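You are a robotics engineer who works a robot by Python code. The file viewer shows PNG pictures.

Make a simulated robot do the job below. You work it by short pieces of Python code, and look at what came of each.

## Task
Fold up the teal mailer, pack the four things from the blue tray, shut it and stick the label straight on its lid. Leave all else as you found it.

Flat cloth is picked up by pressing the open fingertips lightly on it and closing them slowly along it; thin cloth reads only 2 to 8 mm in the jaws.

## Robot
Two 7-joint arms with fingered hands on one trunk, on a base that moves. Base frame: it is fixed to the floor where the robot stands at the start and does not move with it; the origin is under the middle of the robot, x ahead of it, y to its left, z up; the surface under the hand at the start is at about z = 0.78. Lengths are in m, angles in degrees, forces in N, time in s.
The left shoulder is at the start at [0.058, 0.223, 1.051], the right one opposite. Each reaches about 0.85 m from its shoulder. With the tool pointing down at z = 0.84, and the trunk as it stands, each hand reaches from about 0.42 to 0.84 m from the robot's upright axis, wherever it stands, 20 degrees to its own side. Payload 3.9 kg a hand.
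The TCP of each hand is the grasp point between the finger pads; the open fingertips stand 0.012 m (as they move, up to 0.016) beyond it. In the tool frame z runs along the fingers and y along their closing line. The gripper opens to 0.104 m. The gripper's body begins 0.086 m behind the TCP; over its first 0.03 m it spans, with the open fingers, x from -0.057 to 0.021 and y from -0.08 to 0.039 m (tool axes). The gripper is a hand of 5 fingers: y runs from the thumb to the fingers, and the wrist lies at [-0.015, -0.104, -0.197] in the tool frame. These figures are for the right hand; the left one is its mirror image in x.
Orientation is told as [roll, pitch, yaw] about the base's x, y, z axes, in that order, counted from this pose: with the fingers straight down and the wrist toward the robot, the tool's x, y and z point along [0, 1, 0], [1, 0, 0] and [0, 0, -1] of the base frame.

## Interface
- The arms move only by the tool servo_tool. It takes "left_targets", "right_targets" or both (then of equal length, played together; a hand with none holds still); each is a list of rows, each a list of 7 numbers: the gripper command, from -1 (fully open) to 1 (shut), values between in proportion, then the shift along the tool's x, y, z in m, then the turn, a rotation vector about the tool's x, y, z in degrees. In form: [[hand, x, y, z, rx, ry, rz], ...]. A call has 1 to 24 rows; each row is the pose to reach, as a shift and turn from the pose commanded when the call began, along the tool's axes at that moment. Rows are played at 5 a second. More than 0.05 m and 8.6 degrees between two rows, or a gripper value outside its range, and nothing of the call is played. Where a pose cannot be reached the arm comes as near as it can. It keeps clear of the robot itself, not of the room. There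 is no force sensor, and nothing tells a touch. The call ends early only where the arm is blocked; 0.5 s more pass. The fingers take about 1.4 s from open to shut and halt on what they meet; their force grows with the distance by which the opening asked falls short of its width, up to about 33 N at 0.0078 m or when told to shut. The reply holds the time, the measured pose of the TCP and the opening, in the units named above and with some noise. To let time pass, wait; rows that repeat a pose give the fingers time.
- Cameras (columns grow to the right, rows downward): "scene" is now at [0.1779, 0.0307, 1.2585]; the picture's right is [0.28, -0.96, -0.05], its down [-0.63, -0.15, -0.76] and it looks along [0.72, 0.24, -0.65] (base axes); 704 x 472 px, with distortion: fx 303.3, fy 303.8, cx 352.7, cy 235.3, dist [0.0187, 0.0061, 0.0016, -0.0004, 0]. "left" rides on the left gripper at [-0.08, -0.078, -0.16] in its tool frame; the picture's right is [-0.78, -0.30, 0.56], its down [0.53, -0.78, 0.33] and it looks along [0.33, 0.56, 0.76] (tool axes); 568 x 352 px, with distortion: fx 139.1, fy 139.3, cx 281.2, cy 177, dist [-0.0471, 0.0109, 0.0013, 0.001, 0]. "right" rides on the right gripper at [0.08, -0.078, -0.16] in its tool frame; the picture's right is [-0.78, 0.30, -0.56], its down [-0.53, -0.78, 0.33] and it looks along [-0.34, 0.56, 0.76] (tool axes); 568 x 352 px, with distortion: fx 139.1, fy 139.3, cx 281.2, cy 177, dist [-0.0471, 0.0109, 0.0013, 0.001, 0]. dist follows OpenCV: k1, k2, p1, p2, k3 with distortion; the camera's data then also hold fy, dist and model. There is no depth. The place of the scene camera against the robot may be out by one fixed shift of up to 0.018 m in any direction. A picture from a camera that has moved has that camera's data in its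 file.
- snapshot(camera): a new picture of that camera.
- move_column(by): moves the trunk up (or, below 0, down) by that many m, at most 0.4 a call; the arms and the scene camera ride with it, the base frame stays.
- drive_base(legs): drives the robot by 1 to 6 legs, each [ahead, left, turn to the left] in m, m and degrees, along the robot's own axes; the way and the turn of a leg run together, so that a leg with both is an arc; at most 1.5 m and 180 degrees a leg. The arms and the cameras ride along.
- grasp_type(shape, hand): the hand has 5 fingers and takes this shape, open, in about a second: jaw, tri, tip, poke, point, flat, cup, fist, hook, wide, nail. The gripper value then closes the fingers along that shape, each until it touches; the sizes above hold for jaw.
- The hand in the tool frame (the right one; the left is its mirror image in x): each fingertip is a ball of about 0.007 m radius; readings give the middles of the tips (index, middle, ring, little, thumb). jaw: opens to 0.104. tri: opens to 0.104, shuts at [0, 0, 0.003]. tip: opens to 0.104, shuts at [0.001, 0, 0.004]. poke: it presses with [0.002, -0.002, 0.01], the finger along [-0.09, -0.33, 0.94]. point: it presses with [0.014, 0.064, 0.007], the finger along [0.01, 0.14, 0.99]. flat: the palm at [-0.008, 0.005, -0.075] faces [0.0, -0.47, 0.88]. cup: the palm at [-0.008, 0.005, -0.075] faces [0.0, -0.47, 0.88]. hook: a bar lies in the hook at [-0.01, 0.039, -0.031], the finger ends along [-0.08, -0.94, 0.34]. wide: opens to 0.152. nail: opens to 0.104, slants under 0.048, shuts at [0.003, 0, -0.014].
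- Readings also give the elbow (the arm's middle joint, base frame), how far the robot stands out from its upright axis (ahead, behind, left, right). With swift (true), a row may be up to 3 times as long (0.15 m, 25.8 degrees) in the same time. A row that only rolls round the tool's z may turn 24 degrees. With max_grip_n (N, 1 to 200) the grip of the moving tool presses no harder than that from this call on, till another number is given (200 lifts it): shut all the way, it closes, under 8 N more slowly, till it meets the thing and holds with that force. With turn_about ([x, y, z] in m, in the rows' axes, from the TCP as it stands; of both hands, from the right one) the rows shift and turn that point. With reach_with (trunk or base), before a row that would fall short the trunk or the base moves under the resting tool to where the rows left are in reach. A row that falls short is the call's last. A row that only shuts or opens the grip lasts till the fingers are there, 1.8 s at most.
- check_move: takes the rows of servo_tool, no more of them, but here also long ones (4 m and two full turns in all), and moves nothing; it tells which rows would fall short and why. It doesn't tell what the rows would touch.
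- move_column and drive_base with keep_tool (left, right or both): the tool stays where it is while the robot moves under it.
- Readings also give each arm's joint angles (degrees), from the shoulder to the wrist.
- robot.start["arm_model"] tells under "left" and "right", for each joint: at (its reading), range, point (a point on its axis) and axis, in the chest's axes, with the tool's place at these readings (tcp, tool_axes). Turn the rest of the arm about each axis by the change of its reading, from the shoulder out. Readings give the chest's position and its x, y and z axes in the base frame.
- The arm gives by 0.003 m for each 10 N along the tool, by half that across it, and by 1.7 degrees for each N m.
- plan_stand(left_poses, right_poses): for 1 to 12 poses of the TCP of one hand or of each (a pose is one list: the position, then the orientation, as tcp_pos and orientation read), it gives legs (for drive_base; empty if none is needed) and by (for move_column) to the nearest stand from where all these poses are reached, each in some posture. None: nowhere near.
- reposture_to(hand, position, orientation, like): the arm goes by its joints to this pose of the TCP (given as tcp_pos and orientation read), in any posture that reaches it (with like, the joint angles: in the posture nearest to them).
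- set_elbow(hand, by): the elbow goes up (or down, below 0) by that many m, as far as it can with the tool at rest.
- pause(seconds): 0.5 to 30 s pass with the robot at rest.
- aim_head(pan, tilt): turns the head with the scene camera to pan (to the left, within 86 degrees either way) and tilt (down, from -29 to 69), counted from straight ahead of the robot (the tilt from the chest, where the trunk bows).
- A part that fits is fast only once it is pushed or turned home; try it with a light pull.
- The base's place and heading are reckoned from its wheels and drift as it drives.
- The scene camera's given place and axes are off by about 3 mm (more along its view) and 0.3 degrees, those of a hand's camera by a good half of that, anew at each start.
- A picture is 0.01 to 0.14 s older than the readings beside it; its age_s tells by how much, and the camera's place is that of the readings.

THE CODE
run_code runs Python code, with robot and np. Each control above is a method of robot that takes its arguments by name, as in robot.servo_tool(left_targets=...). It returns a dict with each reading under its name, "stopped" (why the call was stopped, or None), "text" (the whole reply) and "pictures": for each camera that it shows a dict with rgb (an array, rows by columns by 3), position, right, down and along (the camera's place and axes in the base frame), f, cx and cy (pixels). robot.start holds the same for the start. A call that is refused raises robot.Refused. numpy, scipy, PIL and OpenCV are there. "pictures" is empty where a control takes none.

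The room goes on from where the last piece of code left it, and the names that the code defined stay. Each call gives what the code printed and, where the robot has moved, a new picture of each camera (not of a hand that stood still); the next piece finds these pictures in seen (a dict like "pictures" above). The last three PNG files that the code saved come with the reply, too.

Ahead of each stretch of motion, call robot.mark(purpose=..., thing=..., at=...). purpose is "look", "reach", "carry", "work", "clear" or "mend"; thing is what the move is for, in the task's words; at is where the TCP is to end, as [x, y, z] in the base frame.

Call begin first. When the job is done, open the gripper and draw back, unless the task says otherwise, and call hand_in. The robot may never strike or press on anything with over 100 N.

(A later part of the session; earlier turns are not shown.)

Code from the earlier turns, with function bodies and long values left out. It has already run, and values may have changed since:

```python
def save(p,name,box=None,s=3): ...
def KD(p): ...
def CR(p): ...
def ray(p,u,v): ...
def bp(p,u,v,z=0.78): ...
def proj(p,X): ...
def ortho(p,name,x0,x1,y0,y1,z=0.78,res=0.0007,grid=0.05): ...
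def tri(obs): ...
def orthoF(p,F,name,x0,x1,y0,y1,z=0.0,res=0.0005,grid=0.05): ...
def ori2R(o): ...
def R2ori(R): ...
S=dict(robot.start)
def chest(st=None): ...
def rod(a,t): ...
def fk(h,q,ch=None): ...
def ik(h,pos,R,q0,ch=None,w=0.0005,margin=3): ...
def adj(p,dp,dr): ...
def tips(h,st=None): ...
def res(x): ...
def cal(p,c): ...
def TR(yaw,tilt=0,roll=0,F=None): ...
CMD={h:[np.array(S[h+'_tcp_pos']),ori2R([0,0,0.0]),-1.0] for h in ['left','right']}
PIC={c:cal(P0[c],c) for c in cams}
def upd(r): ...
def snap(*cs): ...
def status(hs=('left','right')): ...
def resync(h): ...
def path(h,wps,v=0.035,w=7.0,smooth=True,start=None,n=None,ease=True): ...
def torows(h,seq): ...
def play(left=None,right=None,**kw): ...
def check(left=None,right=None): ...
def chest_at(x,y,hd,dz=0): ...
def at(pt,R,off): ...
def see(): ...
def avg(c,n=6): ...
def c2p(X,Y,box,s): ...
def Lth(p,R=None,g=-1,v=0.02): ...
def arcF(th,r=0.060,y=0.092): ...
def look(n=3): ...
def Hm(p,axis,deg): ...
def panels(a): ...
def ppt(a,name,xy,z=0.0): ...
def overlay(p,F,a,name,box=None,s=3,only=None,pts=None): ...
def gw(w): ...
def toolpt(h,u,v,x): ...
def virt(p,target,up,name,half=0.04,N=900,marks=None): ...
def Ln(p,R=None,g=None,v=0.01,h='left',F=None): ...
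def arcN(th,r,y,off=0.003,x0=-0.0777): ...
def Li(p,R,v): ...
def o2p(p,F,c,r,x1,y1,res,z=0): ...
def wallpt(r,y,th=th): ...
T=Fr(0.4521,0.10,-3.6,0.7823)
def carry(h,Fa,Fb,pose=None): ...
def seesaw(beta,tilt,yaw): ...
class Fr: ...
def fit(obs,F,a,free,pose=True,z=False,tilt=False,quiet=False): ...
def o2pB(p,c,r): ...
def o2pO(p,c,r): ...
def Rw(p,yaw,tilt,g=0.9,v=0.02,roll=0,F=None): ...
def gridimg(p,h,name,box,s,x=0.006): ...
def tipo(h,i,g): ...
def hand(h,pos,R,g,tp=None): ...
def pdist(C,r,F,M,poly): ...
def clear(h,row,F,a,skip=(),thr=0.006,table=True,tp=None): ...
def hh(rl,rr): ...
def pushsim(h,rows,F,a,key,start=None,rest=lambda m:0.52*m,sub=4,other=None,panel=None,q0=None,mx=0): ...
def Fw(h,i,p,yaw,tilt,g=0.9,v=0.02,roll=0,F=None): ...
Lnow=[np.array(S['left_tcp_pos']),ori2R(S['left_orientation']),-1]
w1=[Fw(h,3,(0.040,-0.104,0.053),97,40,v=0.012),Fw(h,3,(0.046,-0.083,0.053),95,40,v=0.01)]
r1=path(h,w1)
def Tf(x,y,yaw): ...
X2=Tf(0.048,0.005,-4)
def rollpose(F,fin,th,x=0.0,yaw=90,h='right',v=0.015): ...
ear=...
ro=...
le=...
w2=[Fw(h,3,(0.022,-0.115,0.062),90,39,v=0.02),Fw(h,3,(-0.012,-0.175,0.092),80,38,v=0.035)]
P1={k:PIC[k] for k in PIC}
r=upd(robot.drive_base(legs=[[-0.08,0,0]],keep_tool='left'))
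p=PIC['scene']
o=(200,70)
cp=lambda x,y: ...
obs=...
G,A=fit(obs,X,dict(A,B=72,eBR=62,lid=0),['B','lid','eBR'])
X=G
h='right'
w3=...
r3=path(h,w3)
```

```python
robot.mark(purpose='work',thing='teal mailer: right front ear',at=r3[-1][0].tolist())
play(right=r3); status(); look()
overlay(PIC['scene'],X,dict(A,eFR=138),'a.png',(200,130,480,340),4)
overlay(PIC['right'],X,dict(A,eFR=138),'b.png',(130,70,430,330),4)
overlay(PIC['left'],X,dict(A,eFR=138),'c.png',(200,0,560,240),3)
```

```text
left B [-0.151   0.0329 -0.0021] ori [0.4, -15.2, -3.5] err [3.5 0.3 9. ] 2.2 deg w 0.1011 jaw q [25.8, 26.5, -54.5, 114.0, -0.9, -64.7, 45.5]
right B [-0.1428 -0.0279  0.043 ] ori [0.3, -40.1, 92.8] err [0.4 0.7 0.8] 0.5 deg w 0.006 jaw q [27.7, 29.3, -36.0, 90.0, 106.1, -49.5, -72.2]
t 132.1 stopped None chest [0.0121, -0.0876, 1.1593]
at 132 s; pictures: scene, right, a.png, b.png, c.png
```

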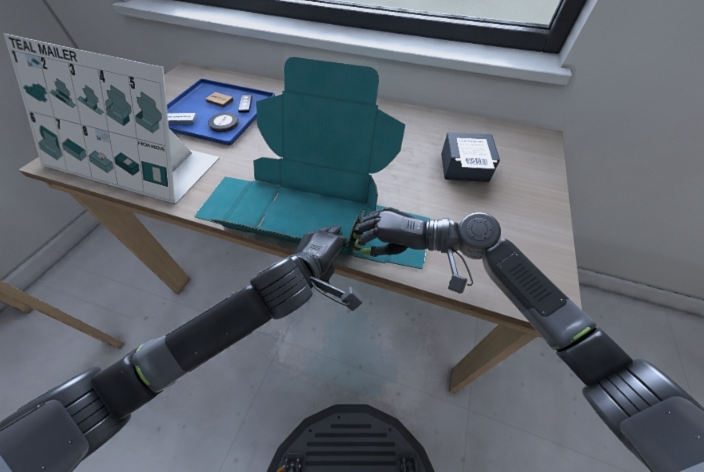

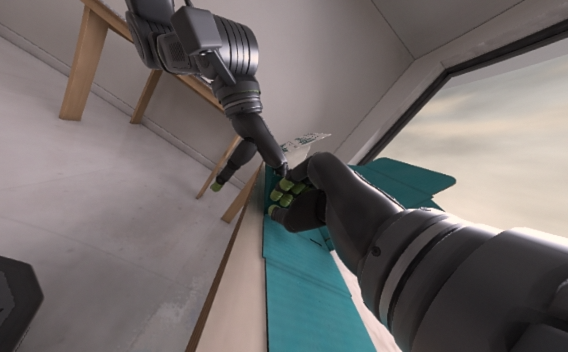

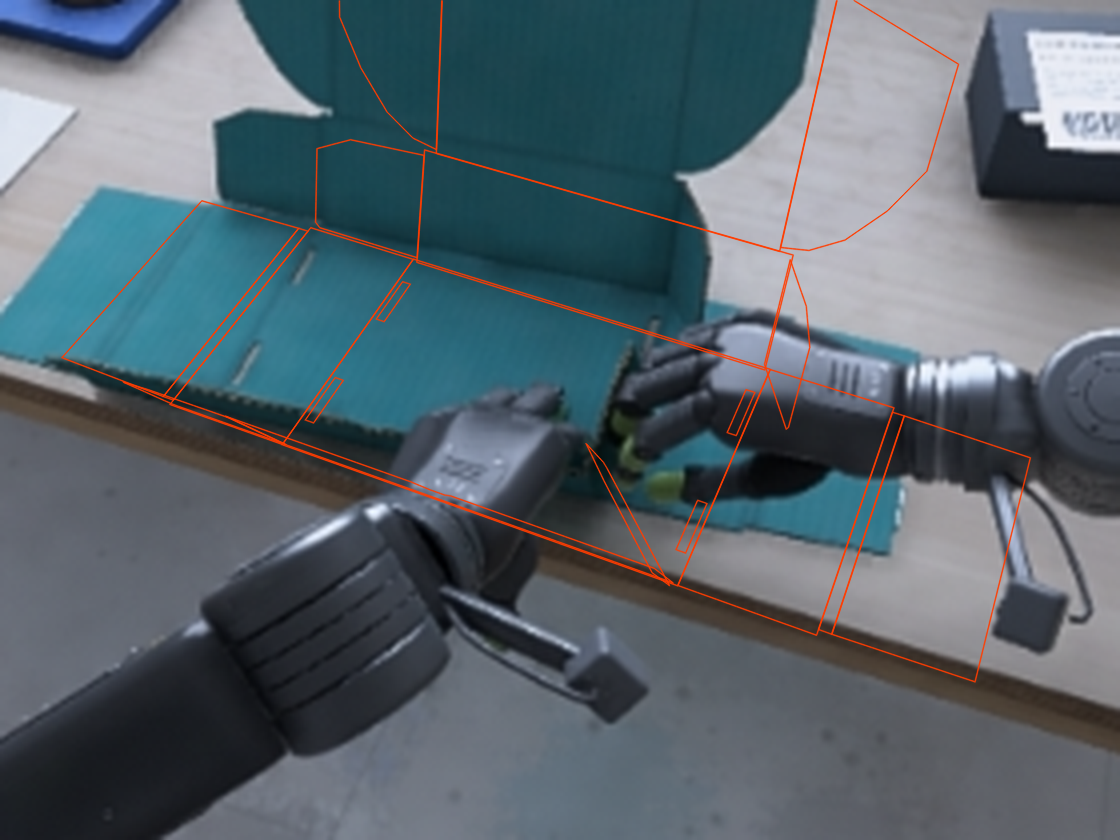

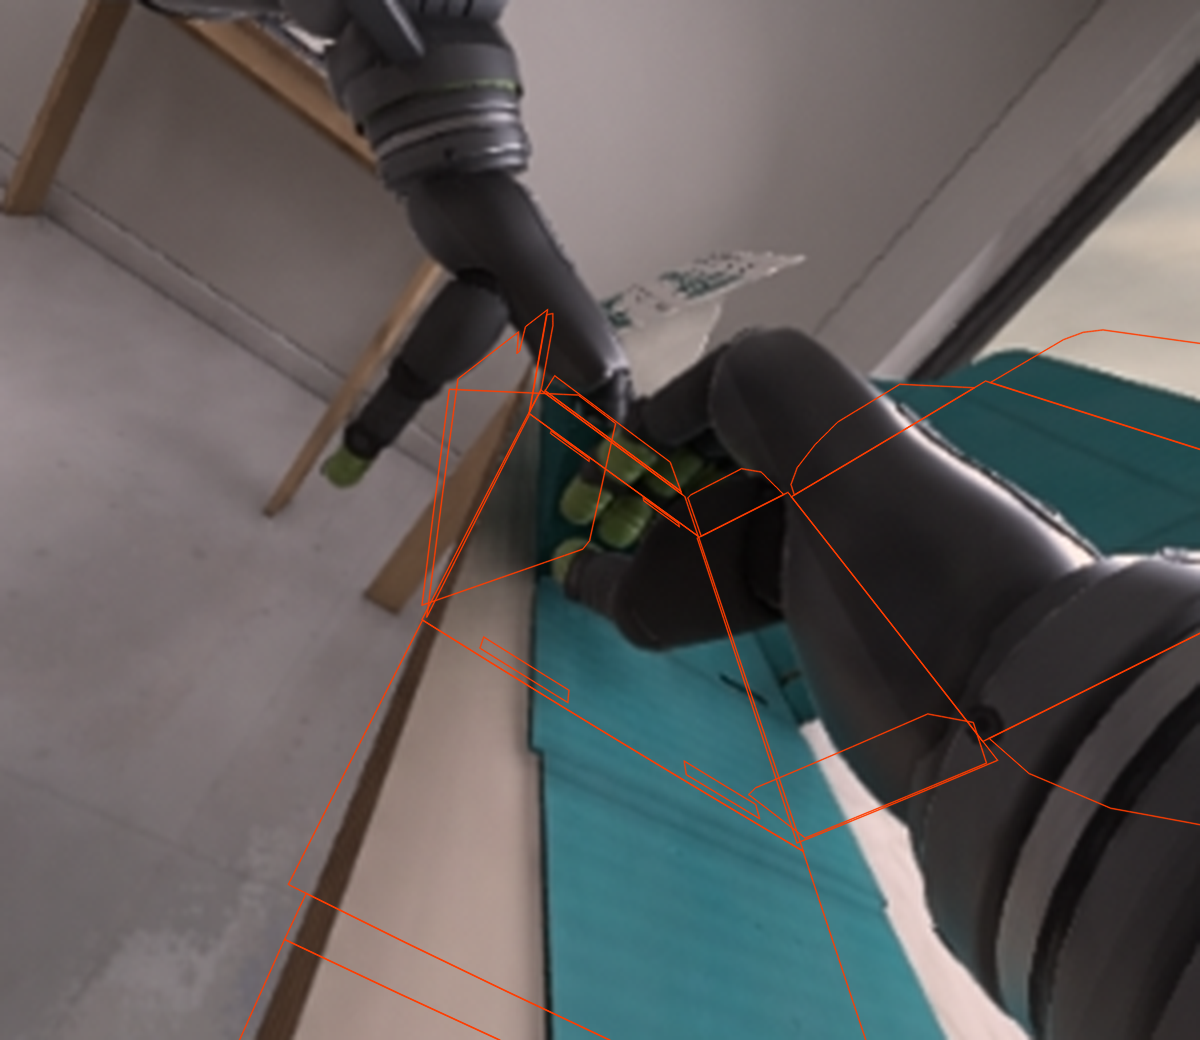

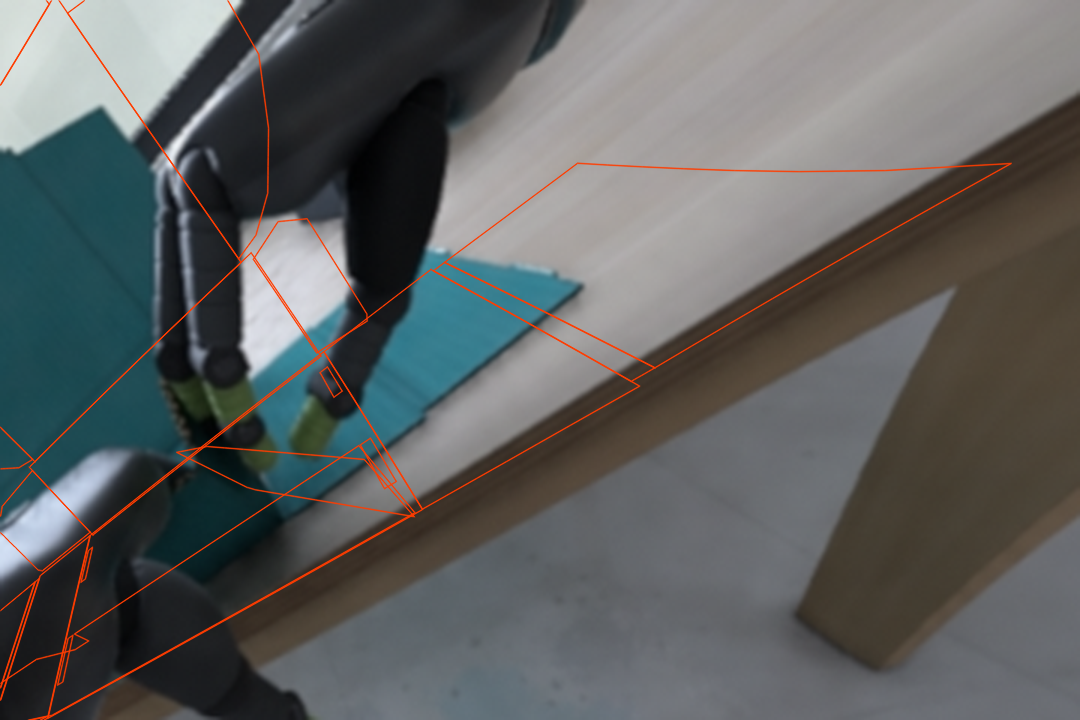

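```python
p=PIC['scene']; o=(200,130); cp=lambda x,y:c2p(x,y,o,4)
pl=PIC['left']; cl=lambda x,y:c2p(x,y,(200,0),3)
pr=PIC['right']; cr=lambda x,y:c2p(x,y,(130,70),4)
obs=[(p,cp(101,187),'iL',(0.0735,0.2755)),(p,cp(890,553),'iR',(-0.0735,-0.2755)),(p,cp(920,354),'iR',(0.0735,-0.2755)),(p,cp(304,267),'base',(0.042,0.114)),(p,cp(246,363),'base',(-0.042,0.114)),(pl,cl(581,285),'iR',(-0.0735,-0.2755)),(pr,cr(530,747),'oR',(-0.079,-0.1955)),(pr,cr(886,905),'oR',(0.079,-0.1955)),
(p,cp(247,109),'eBL',(0.1475,0.168)),(p,cp(215,121),'eBL',(0.1355,0.1916))]
G,A=fit(obs,X,dict(A,eFR=100),['B'])
X=G; A['F']=66
overlay(PIC['scene'],X,A,'a.png',(190,50,450,290),4)
overlay(PIC['left'],X,A,'b.png',(200,70,400,210),5)
save(PIC['scene'],'c.png',(300,180,400,270),10)
print(X.l(tips('left')).round(3),X.l(tips('right')).round(3))
r=robot.check_move(left_targets=[[-1,0,0,0,0,0,0]]); print(r['text']); print(tips('left').round(4))
```

```text
pose [0.5564 0.1629 0.7823] T [0.1001 0.0693 0.    ] yaw 0.48 pitch 0.0 roll 0.0 {'B': 64.1} res [-0.3, -0.2, -0.0, 0.7, 0.4, -0.5, -0.2, -0.5, -0.1, -0.0, 1.4, 0.4, 1.6, -0.2, 0.2, -0.9, 0.2, 0.0, -0.2, 0.1]
[[-0.051 -0.099  0.009]
 [-0.05  -0.082  0.008]
 [-0.05  -0.065  0.011]
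 [-0.055 -0.049  0.029]
 [-0.166 -0.085 -0.022]] [[-0.091 -0.135  0.044]
 [-0.074 -0.134  0.044]
 [-0.058 -0.136  0.047]
 [-0.042 -0.141  0.058]
 [-0.085 -0.152  0.031]]
every row is in reach
left fingertips at the last pose, as now bent (base frame): [[0.504, 0.064, 0.791], [0.506, 0.081, 0.789], [0.506, 0.098, 0.793], [0.5, 0.113, 0.811], [0.39, 0.077, 0.76]]
[[0.5058 0.0637 0.7916]
 [0.507  0.0807 0.7902]
 [0.5074 0.0979 0.7936]
 [0.5013 0.1138 0.8111]
 [0.3911 0.077  0.7601]]
at 132 s; pictures: scene, a.png, b.png, c.png
```

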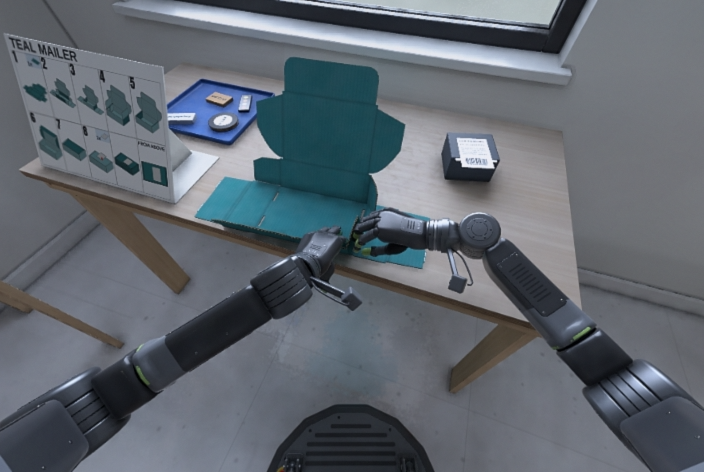

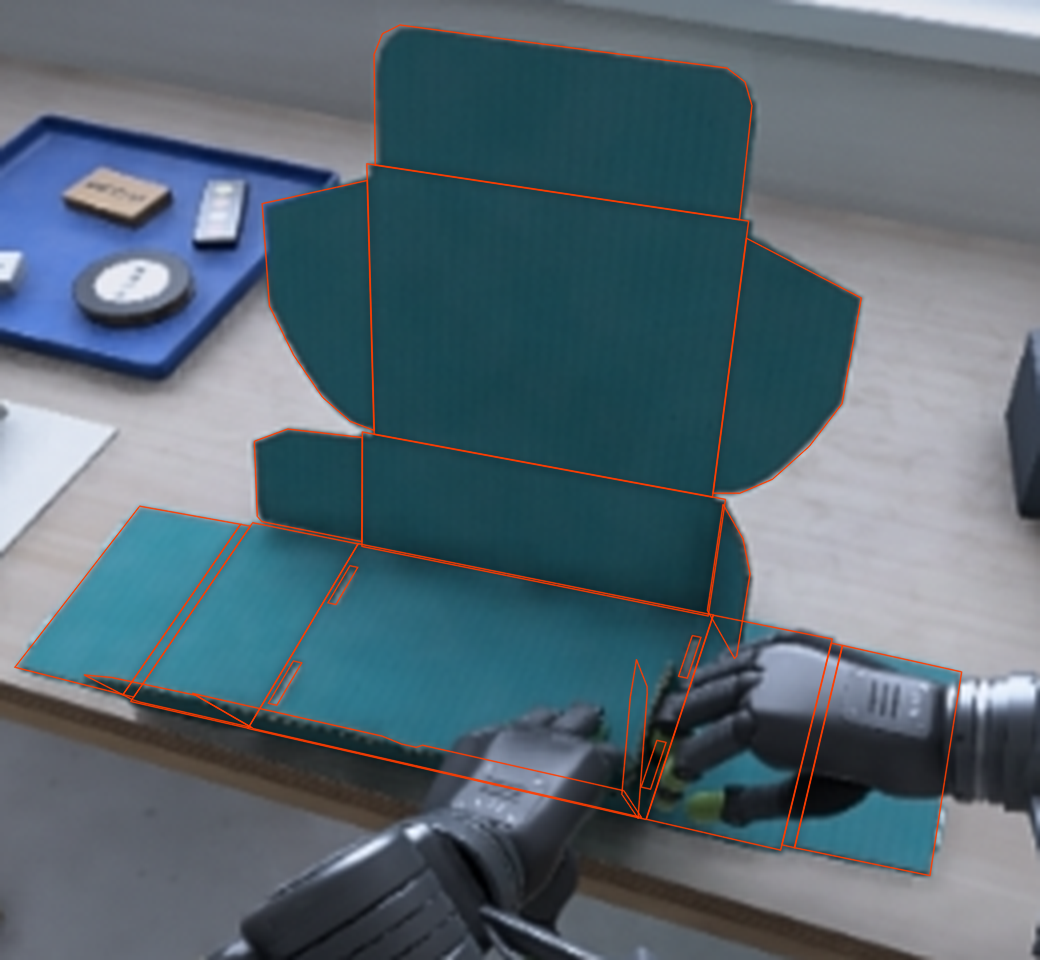

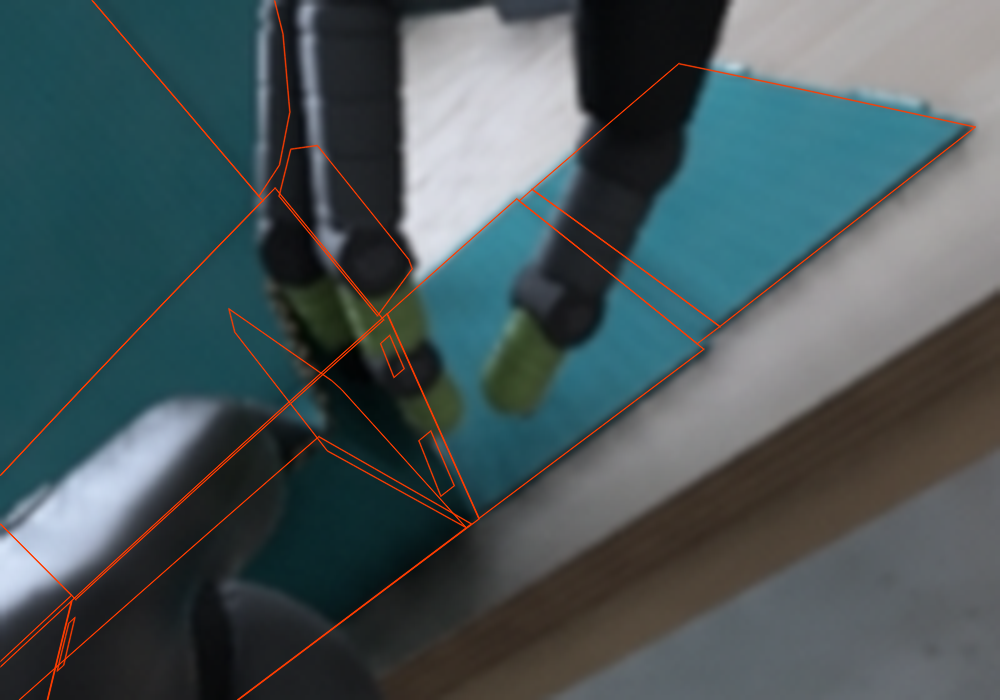

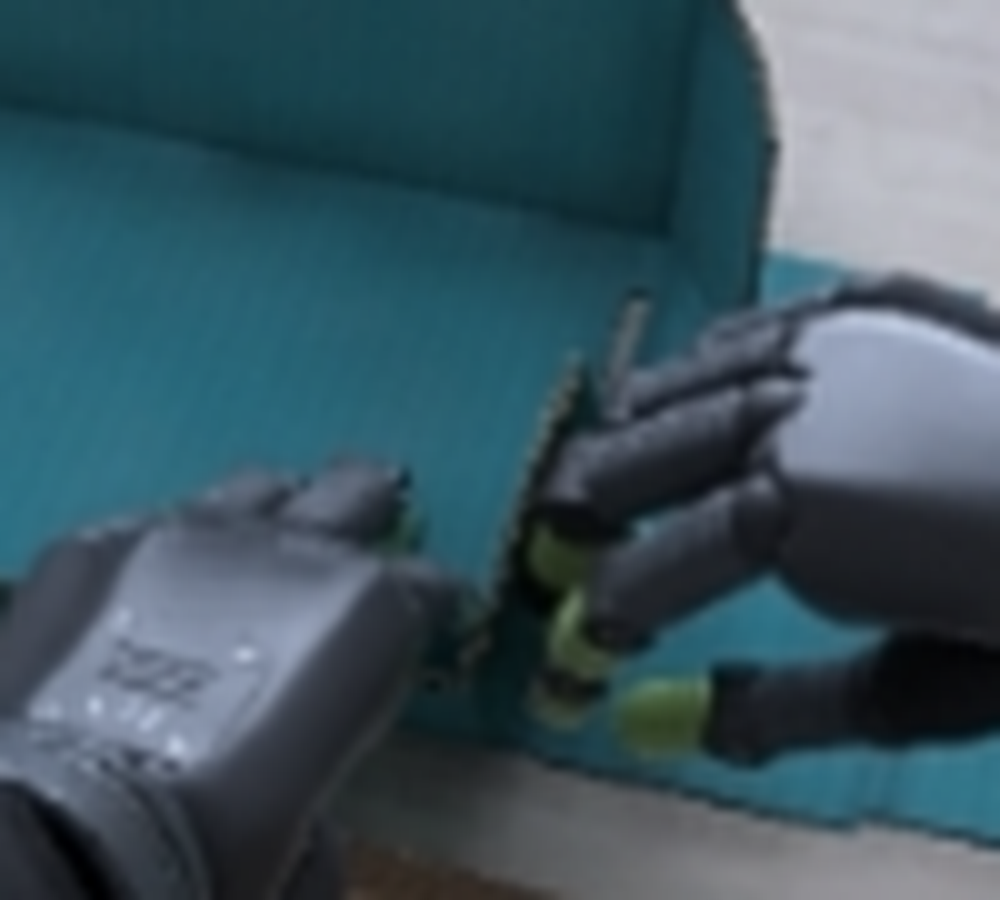

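```python
resync('left')
from scipy.optimize import minimize
def nut(mu,th0=66,ph0=65,kw=0.35/65,ke=0.1/70,verbose=False):
    E=np.array([(0.0718+(0.0683-0.0718)*f,0.051*f) for f in (0.3,0.5,0.75,1)]+[(0.0563,0.0746)])
    def P(q):
        t,p=q; s,r=E[:,0],E[:,1]
        return np.stack([-s*np.cos(t)+r*np.sin(p)*np.sin(t),-r*np.cos(p),s*np.sin(t)+r*np.sin(p)*np.cos(t)],1)
    def loc(q,b):
        X_=P(q); s=b/2; o=np.array([-0.0035,0.0735]); o2=o+0.007*np.array([np.sin(s),np.cos(s)]); out=[]
        for oo,an in ((o2,b),(o,s),(np.array([-0.0005,0]),0)):
            d=np.array([np.sin(an),np.cos(an)]); n=np.array([np.cos(an),-np.sin(an)])
            out.append(np.stack([X_[:,0],(X_[:,1:]-oo)@d,(X_[:,1:]-oo)@n],1))
        return np.array(out)
    q=np.radians([th0,90.]); K=2e4; kwr=kw*57.3; ker=ke*57.3; pb=0; N=np.zeros((3,5)); log=[]
    for B_ in np.arange(1,180,1.0):
        b=np.radians(B_); L0=loc(q,pb); act=(L0[:,:,0]>0.004).astype(float)
        for it in range(6):
            def f(qq):
                L=loc(qq,b); pen=np.maximum(-L[:,:,2],0)*act; sl=np.sqrt(((L-L0)[:,:,:2]**2).sum(2)+1e-11)
                return 1e3*(0.5*kwr*(qq[0]-np.radians(th0))**2+0.5*ker*(qq[1]-np.radians(ph0))**2+0.5*K*(pen**2).sum()+mu*(N*sl).sum())
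            r=minimize(f,q,method='Nelder-Mead',options=dict(xatol=2e-5,fatol=1e-6,initial_simplex=[q,q+[0.004,0],q+[0,0.01]]))
            N=0.5*N+0.5*K*np.maximum(-loc(r.x,b)[:,:,2],0)*act
        q=r.x; pb=b; L=loc(q,b); M=(N[0]*np.maximum(L[0,:,1]+0.004,0)).sum()
        if B_%15==0: log.append('%d:%.0f/%.0f/%.0fN/%.2f'%(B_,np.degrees(q[0]),np.degrees(q[1]),N.sum(),M))
        if M>2: log.append('JAM at %d'%B_); break
    print(mu,th0,' '.join(log))
for mu,t0 in [(0.3,66),(0.4,66),(0.5,66),(0.3,60),(0.4,60),(0.5,72),(0.7,72)]: nut(mu,t0)
```

```text
0.3 66 15:66/90/0N/0.00 30:66/90/1N/0.01 45:66/92/1N/0.01 60:68/95/2N/0.02 75:70/100/5N/0.06 90:75/103/8N/0.11 105:77/92/8N/0.02 120:78/93/8N/0.01 135:80/93/8N/0.01 150:81/94/6N/0.00 165:82/94/5N/0.00
0.4 66 15:66/90/0N/0.00 30:66/90/1N/0.01 45:66/92/2N/0.01 60:67/96/3N/0.03 75:69/100/10N/0.13 90:70/102/59N/0.76 JAM at 99
0.5 66 15:66/90/0N/0.00 30:66/90/1N/0.01 45:66/92/2N/0.01 60:67/96/4N/0.04 75:68/98/30N/0.33 90:68/100/101N/1.22 JAM at 97
0.3 60 15:60/90/0N/0.00 30:60/91/1N/0.01 45:61/94/2N/0.02 60:62/98/3N/0.04 75:64/106/7N/0.12 90:71/117/21N/0.53 105:77/92/6N/0.01 120:78/93/12N/0.02 135:79/93/12N/0.01 150:81/94/10N/0.01 165:82/94/7N/0.00
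0.4 60 15:60/90/0N/0.00 30:60/91/1N/0.01 45:61/94/2N/0.02 60:62/98/4N/0.05 75:63/105/14N/0.24 JAM at 87
0.5 72 15:72/90/0N/0.00 30:72/90/0N/0.00 45:72/90/2N/0.01 60:72/91/3N/0.02 75:73/93/16N/0.09 90:73/94/36N/0.22 105:73/95/66N/0.36 120:74/96/125N/0.58 135:75/95/130N/0.29 150:76/94/150N/0.20 165:76/94/163N/0.17
0.7 72 15:72/90/0N/0.00 30:72/90/0N/0.00 45:72/90/2N/0.01 60:72/91/10N/0.05 75:72/92/29N/0.13 90:72/93/53N/0.23 105:72/95/81N/0.34 120:73/96/168N/0.80 135:73/96/246N/0.96 150:74/95/244N/0.46 165:75/95/243N/0.28
at 132 s; pictures: none, as the robot has not moved
```

```python
X2=Tf(0.042,0.055,-4.5)
L0=CMD['left']
# left: lift 4 mm, draw back, turn with the blank
m0=tips('left')[1]; mT=T.l(m0); print(mT)
wl=[Fw('left',1,(mT[0]-0.004,mT[1],0.013),0,15,-1,v=0.008,F=T),Fw('left',1,(mT[0]-0.067,mT[1]+0.004,0.013),-5.5,15,-1,v=0.012,F=T)]
rl=path('left',wl)
wr=[Fw('right',3,(-0.062,-0.165,0.055),88,39,v=0.02,F=X),Fw('right',3,(-0.085,-0.188,0.045),78,38,v=0.015,F=X2)]
rr=path('right',wr,n=len(rl))
for a_,b_ in zip(rl,rr): print(hh(a_,b_),clear('left',a_,X,{},skip=panels({}).keys()))
check(left=rl,right=rr)
robot.mark(purpose='mend',thing='teal mailer: draw it back over the table edge',at=wl[-1][0].tolist())
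play(left=rl,right=rr); status(); look()
overlay(PIC['scene'],X2,dict(A,eFR=45),'a.png',(190,70,490,340),4)
overlay(PIC['right'],X2,dict(A,eFR=45),'b.png',(130,70,430,350),4)
overlay(PIC['left'],X2,dict(A,eFR=45),'c.png',(200,0,560,240),3)
```

```text
[ 0.05604122 -0.01584945  0.00791136]
idx0.33-mid0.83 28 []
idx0.33-mid0.83 42 []
idx0.28-mid0.83 46 []
idx0.28-mid0.83 52 []
idx0.22-mid0.83 58 []
idx0.17-mid0.83 64 []
cam-idx0.00 65 []
cam-idx0.00 64 []
every row is in reach
left fingertips at the last pose, as now bent (base frame): [[0.436, 0.072, 0.797], [0.439, 0.089, 0.795], [0.441, 0.106, 0.799], [0.436, 0.122, 0.817], [0.323, 0.096, 0.766]]
right fingertips at the last pose, as now bent (base frame): [[0.344, 0.003, 0.814], [0.36, -0.002, 0.814], [0.374, -0.01, 0.817], [0.387, -0.02, 0.828], [0.344, -0.015, 0.802]]
left B [-0.2131  0.0633  0.0013] ori [-0.2, -14.8, -9.2] err [-1.  -1.2 -2.6] 0.3 deg w 0.1005 jaw q [19.2, 37.4, -53.9, 126.2, 1.7, -61.6, 44.2]
right B [-0.2738 -0.0167  0.0315] ori [-0.1, -37.8, 70.0] err [-2.8  1.9  1.5] 0.2 deg w 0.006 jaw q [-6.4, 32.1, -32.1, 125.8, 46.2, -26.4, -25.7]
t 134.4 stopped None chest [0.0108, -0.0863, 1.1599]
at 134 s; pictures: scene, right, left, a.png, b.png, c.png
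```

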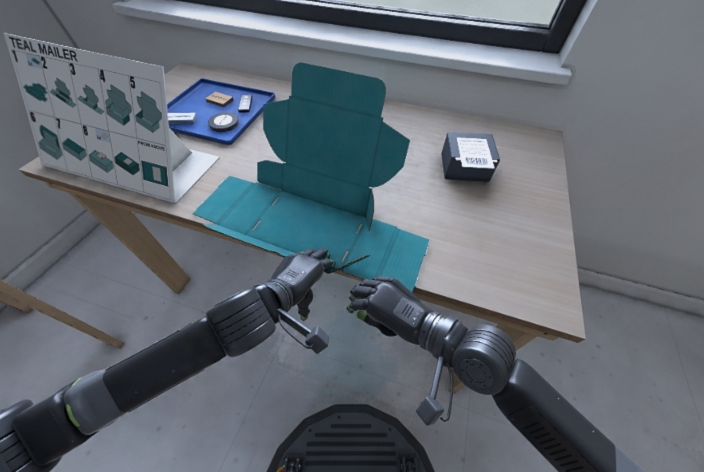

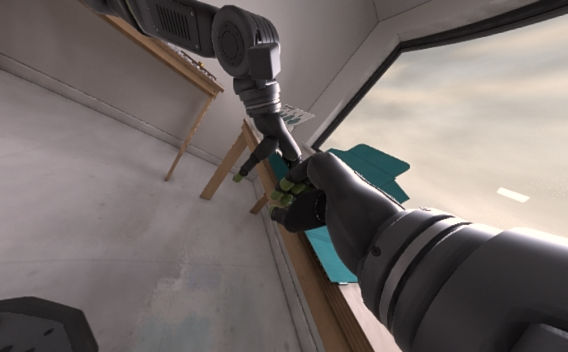

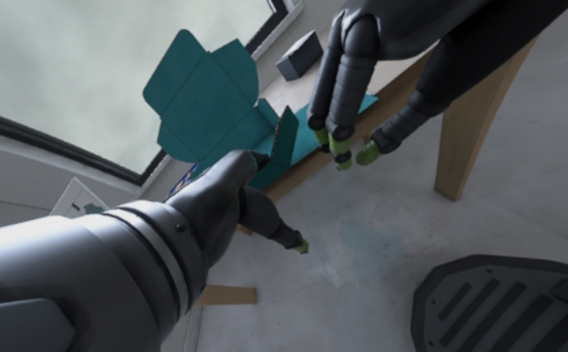

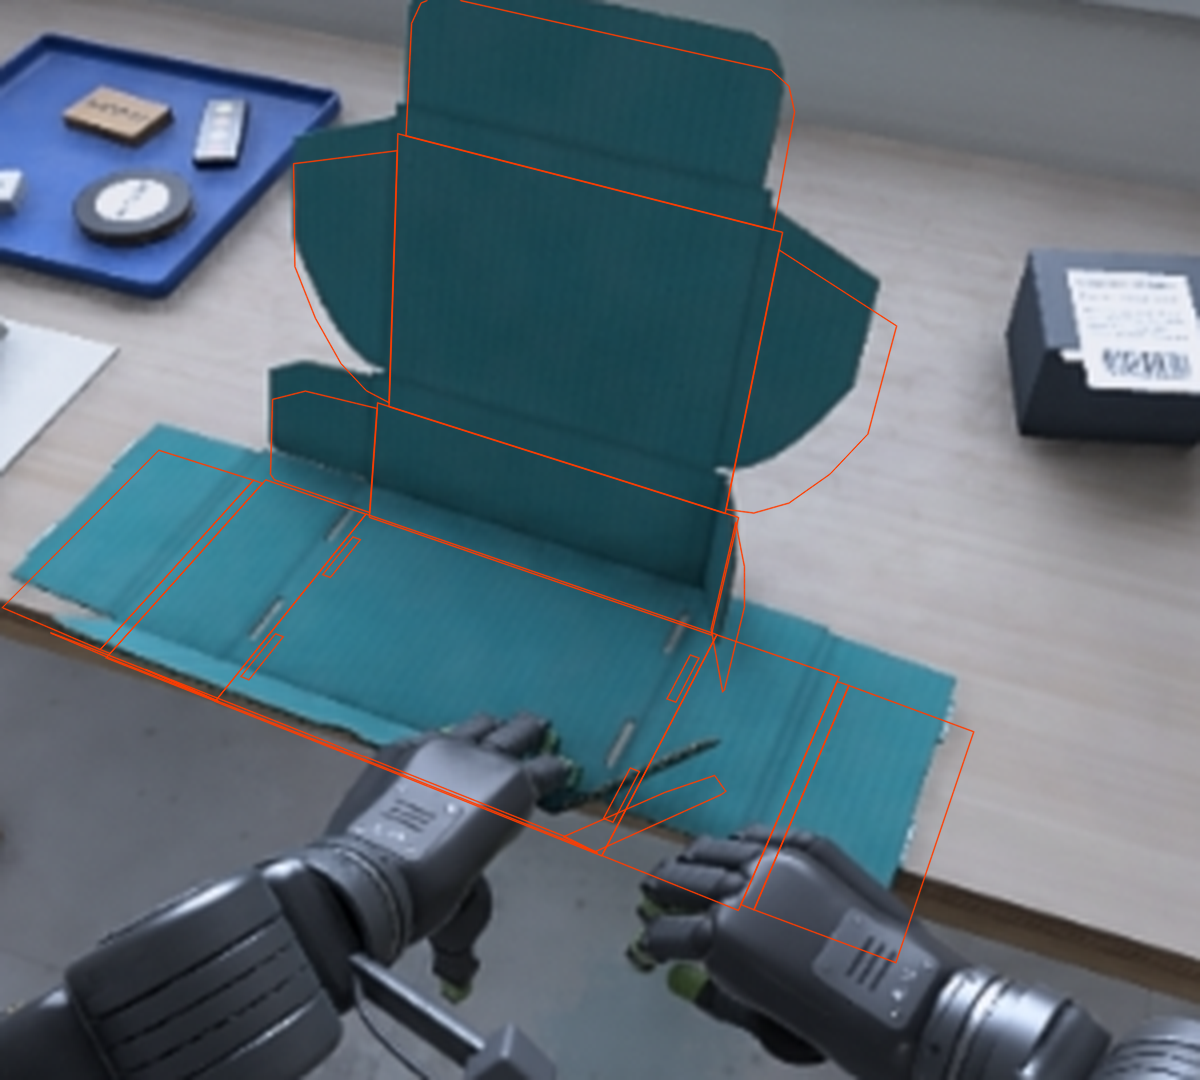

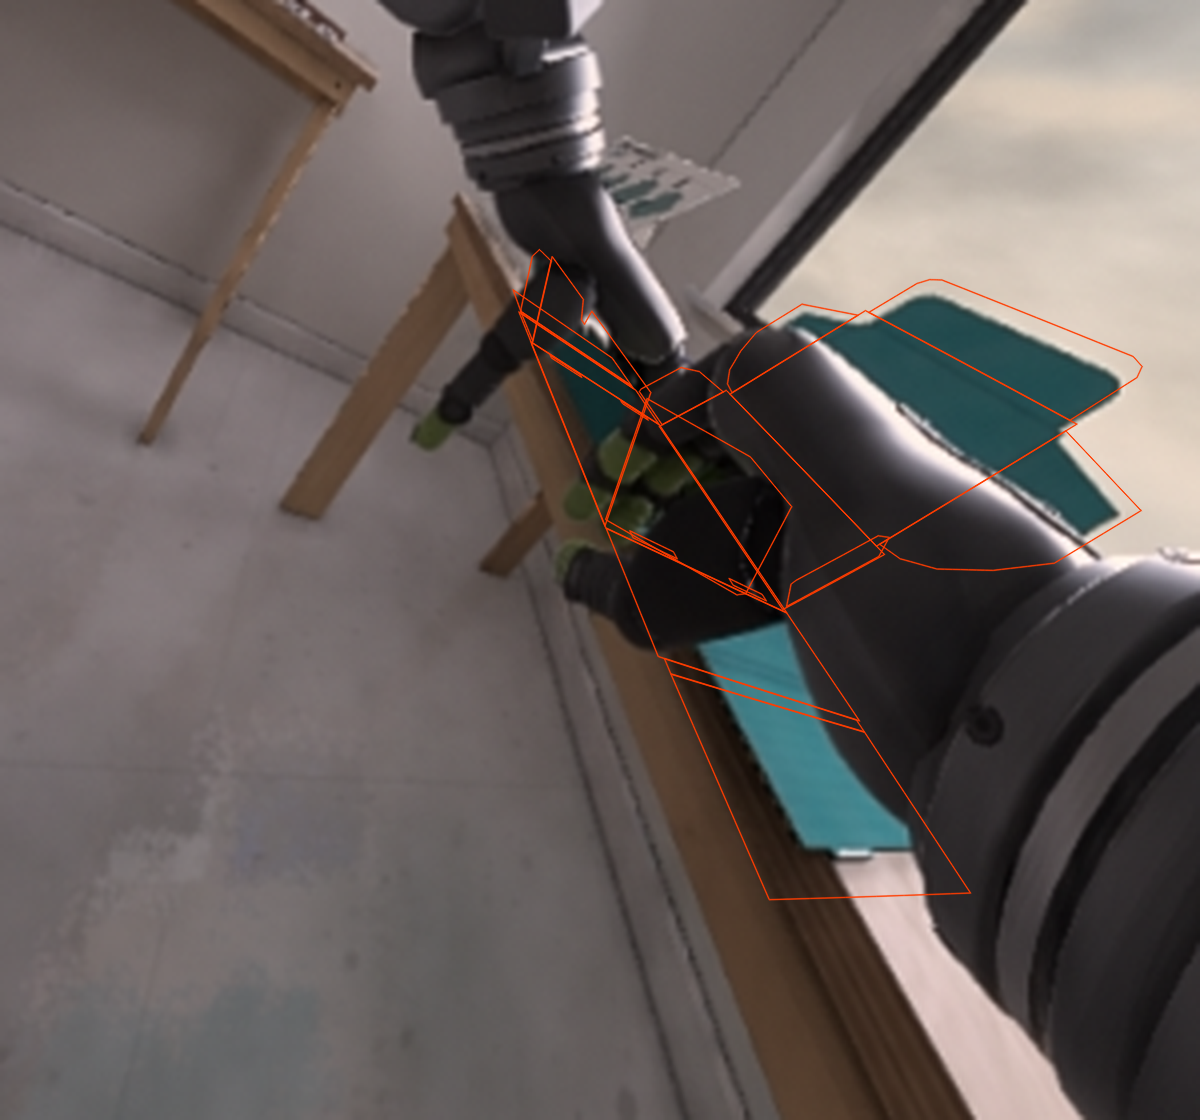

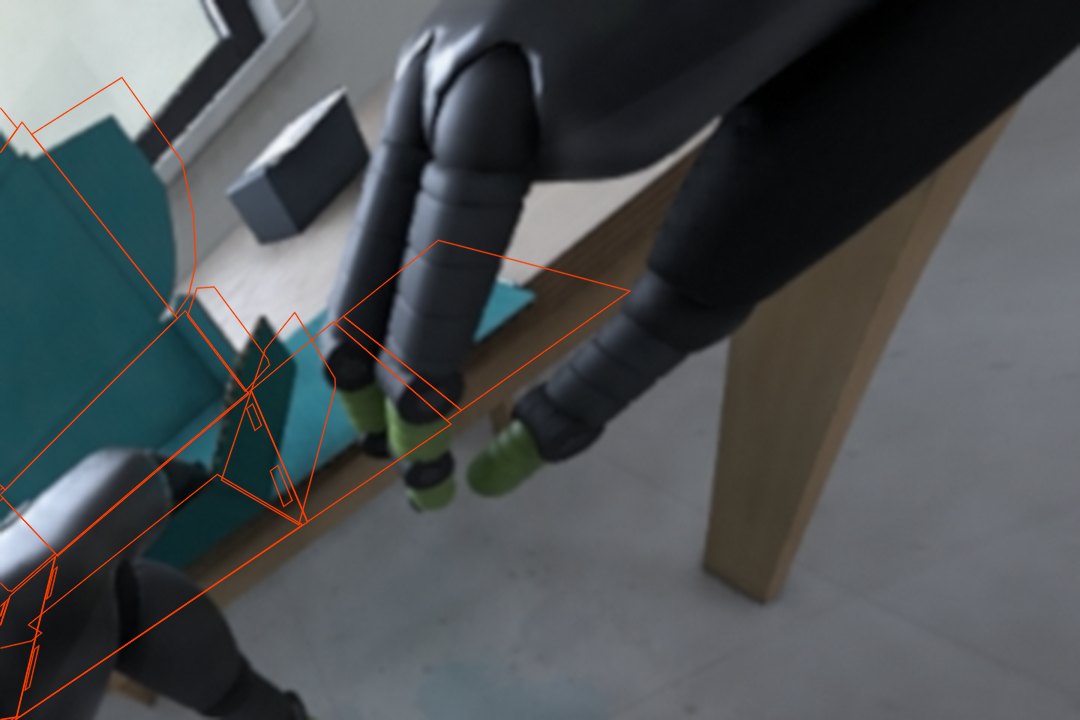

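```python
p=PIC['scene']; o=(190,70); cp=lambda x,y:c2p(x,y,o,4)
pl=PIC['left']; cl=lambda x,y:c2p(x,y,(200,0),3)
pr=PIC['right']; cr=lambda x,y:c2p(x,y,(130,70),4)
obs=[(p,cp(157,424),'iL',(0.0735,0.2755)),(p,cp(13,577),'iL',(-0.0735,0.2755)),(p,cp(957,679),'iR',(0.0735,-0.2755)),(p,cp(340,526),'base',(0.042,0.114)),(p,cp(266,619),'base',(-0.042,0.114)),(p,cp(677,635),'base',(0.042,-0.114)),(p,cp(621,744),'base',(-0.042,-0.114)),(pl,cl(535,294),'iR',(-0.0735,-0.2755)),(pr,cr(803,847),'iR',(-0.0735,-0.2755)),
(p,cp(303,361),'eBL',(0.1475,0.168)),(p,cp(269,370),'eBL',(0.1355,0.1916)),(p,cp(343,731),'F',(-0.1545,0.011)),(p,cp(51,617),'eFL',(-0.1355,0.1916)),(p,cp(719,742),'eFR',(-0.0825,-0.1885)),(pl,cl(262,317),'eFR',(-0.1355,-0.1916)),(p,cp(879,280),'dR',(0.279,-0.175))]
G,A=fit(obs,X2,dict(A,eFR=45,F=48),['B','F','eFR','lid'])
X=G
overlay(PIC['scene'],X,A,'a.png',(190,50,450,310),4)
overlay(PIC['left'],X,A,'b.png',(200,70,400,210),5)
print(X.l(tips('left')).round(3),X.l(tips('right')).round(3))
Lnow=[np.array(S['left_tcp_pos']),ori2R(S['left_orientation']),-1]
print(clear('left',Lnow,X,A,thr=0.02,tp=S['left_fingertips']),S['left_fingertips'])
print(T.l(X.w((-0.0735,-0.2755,0))))
```

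```text
pose [0.5264 0.1631 0.7823] T [0.0702 0.0676 0.    ] yaw -6.66 pitch 0.0 roll 0.0 {'B': 63.9, 'F': 53.1, 'eFR': 42.9, 'lid': 4.4} res [0.1, 0.1, -1.0, 0.1, 0.9, -0.6, 0.4, -0.7, 0.3, 0.0, 0.2, -0.8, 0.1, -0.4, 1.0, -0.0, 1.6, 1.2, -0.1, 0.1, 0.2, 0.1, -5.1, -1.9, 0.2, 0.2, -0.5, 0.2, 0.0, 0.2, 0.1, 0.1]
[[-0.078 -0.103  0.012]
 [-0.078 -0.086  0.011]
 [-0.077 -0.068  0.014]
 [-0.084 -0.052  0.031]
 [-0.194 -0.091 -0.018]] [[-0.165 -0.179  0.032]
 [-0.149 -0.183  0.033]
 [-0.133 -0.19   0.035]
 [-0.12  -0.198  0.047]
 [-0.164 -0.198  0.02 ]]
['base:mid1.00 4', 'F:mid1.00 0', 'eFR:idx0.28 9', 'oR:idx1.00 14', 'table:mid1.00 11'] [[-0.0065, 0.0594, 0.0019], [0.0105, 0.0592, 0.0034], [0.0277, 0.0594, 0.0001], [0.0434, 0.0572, -0.0186], [-0.0002, -0.0602, 0.0021]]
[-0.01795302 -0.20358666  0.        ]
at 134 s; pictures: a.png, b.png
```

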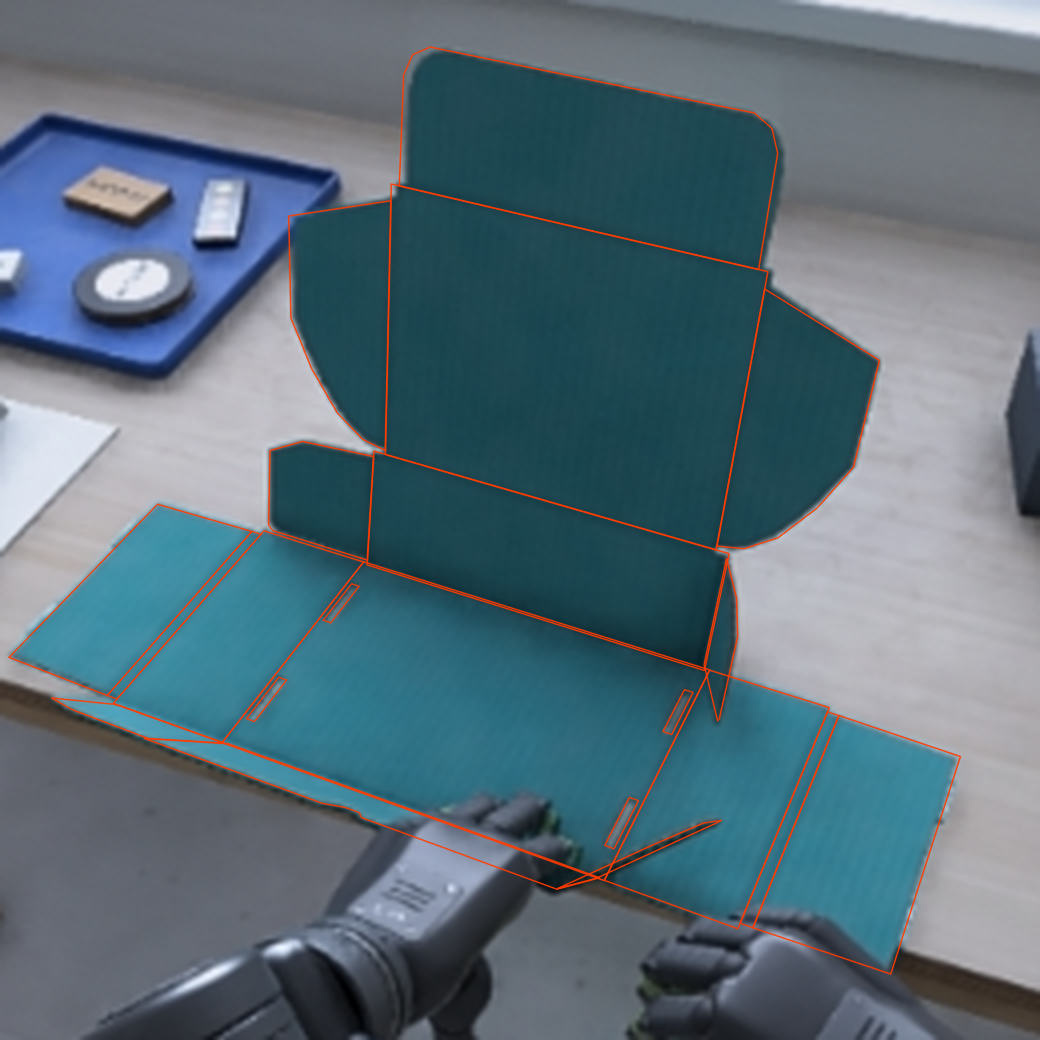

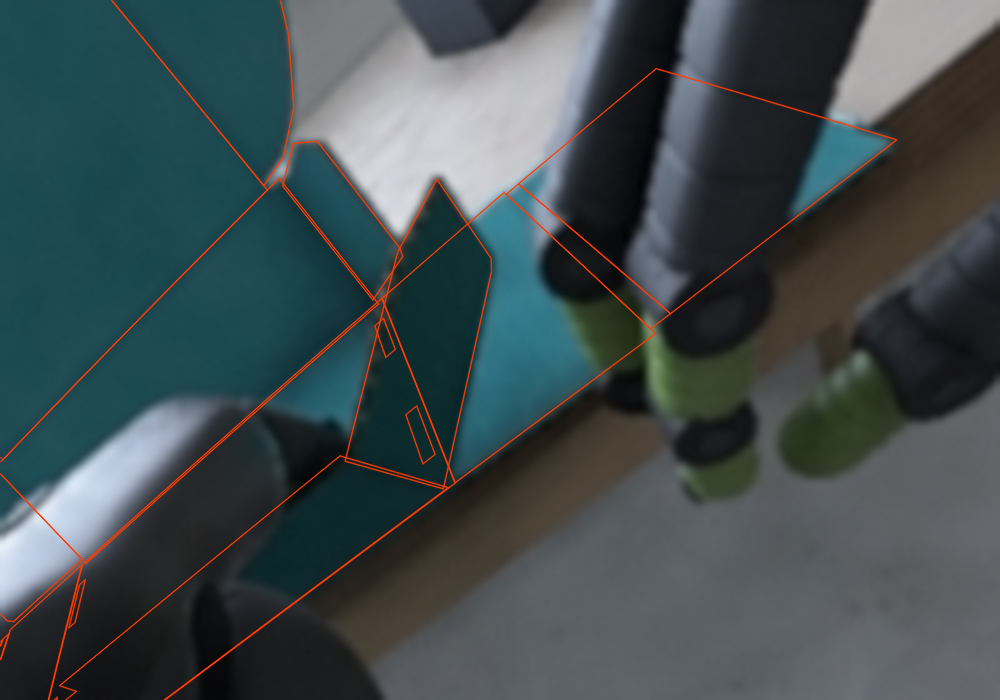

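```python
mT=T.l(tips('left')[1]); print(mT)
X2=Tf(0.049,0.064,-5.3); print(X2.l(T.w(mT+[-0.025,0,0])), T.l(X2.w((-0.0735,-0.2755,0))))
wl=[Fw('left',1,(mT[0]-0.025,mT[1],0.0125),-5.5,15,-1,v=0.008,F=T)]
rl=path('left',wl)
wl2=[Fw('left',1,(-0.052,-0.06,0.018),0,16,-1,v=0.02,F=X2),Fw('left',1,(-0.034,0.02,0.018),0,17,-1,v=0.025,F=X2),Fw('left',1,(-0.022,0.035,0.012),0,17,-1,v=0.012,F=X2),Fw('left',1,(-0.020,0.035,-0.002),0,16,-1,v=0.006,F=X2)]
rl2=path('left',wl2,start=rl[-1])
for a_ in rl+rl2: print(hh(a_,CMD['right']),clear('left',a_,X2,A))
check(left=rl+rl2)
robot.mark(purpose='mend',thing='teal mailer: draw it back over the table edge',at=wl[-1][0].tolist())
play(left=rl)
robot.mark(purpose='reach',thing='teal mailer: hold the base',at=wl2[-1][0].tolist())
play(left=rl2); status(); look()
overlay(PIC['scene'],X2,A,'a.png',(190,70,490,340),4)
overlay(PIC['left'],X2,A,'c.png',(200,0,560,240),3)
```

```text
[-0.01181953 -0.01370736  0.01079977]
[-0.07827475 -0.08530233  0.01079977] [-0.04963386 -0.20353292  0.        ]
cam-idx0.00 66 ['base:mid1.00 6']
idx0.22-mid0.83 69 ['base:mid1.00 6']
idx0.28-mid0.83 67 ['base:mid1.00 6']
idx0.33-mid0.83 65 ['base:mid1.00 6', 'F:mid1.00 3']
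idx0.33-mid0.83 64 ['base:mid1.00 5', 'F:mid1.00 1']
idx0.28-mid0.83 73 []
cam-idx0.00 77 []
cam-idx0.06 85 []
cam-idx0.22 99 []
cam-idx0.39 115 []
cam-idx0.50 125 []
cam-idx0.56 128 ['base:mid1.00 6', 'F:th0.17 1']
cam-idx0.56 127 ['base:mid1.00 0', 'F:th0.17 -2', 'table:mid1.00 3']
cam-idx0.56 125 ['base:mid1.00 -6', 'F:th0.11 -5', 'table:mid1.00 -3']
cam-idx0.56 124 ['base:idx1.00 -7', 'F:th0.06 -6', 'table:mid1.00 -6']
every row is in reach
left fingertips at the last pose, as now bent (base frame): [[0.486, 0.182, 0.782], [0.489, 0.198, 0.78], [0.491, 0.215, 0.783], [0.486, 0.231, 0.801], [0.374, 0.205, 0.749]]
left B [-0.1341  0.1556 -0.005 ] ori [0.2, -17.5, -9.4] err [-0.6 -0.1  7.1] 1.6 deg w 0.0974 jaw q [25.0, 48.9, -50.0, 113.2, 16.2, -41.0, 39.5]
right B [-0.2753 -0.016   0.0305] ori [-0.1, -37.8, 70.1] err [-4.4  2.2  0.5] 0.3 deg w 0.006 jaw q [-6.2, 32.2, -32.3, 125.5, 46.5, -26.3, -25.9]
t 138.5 stopped None chest [0.0103, -0.0867, 1.1599]
at 139 s; pictures: scene, left, a.png, c.png
```

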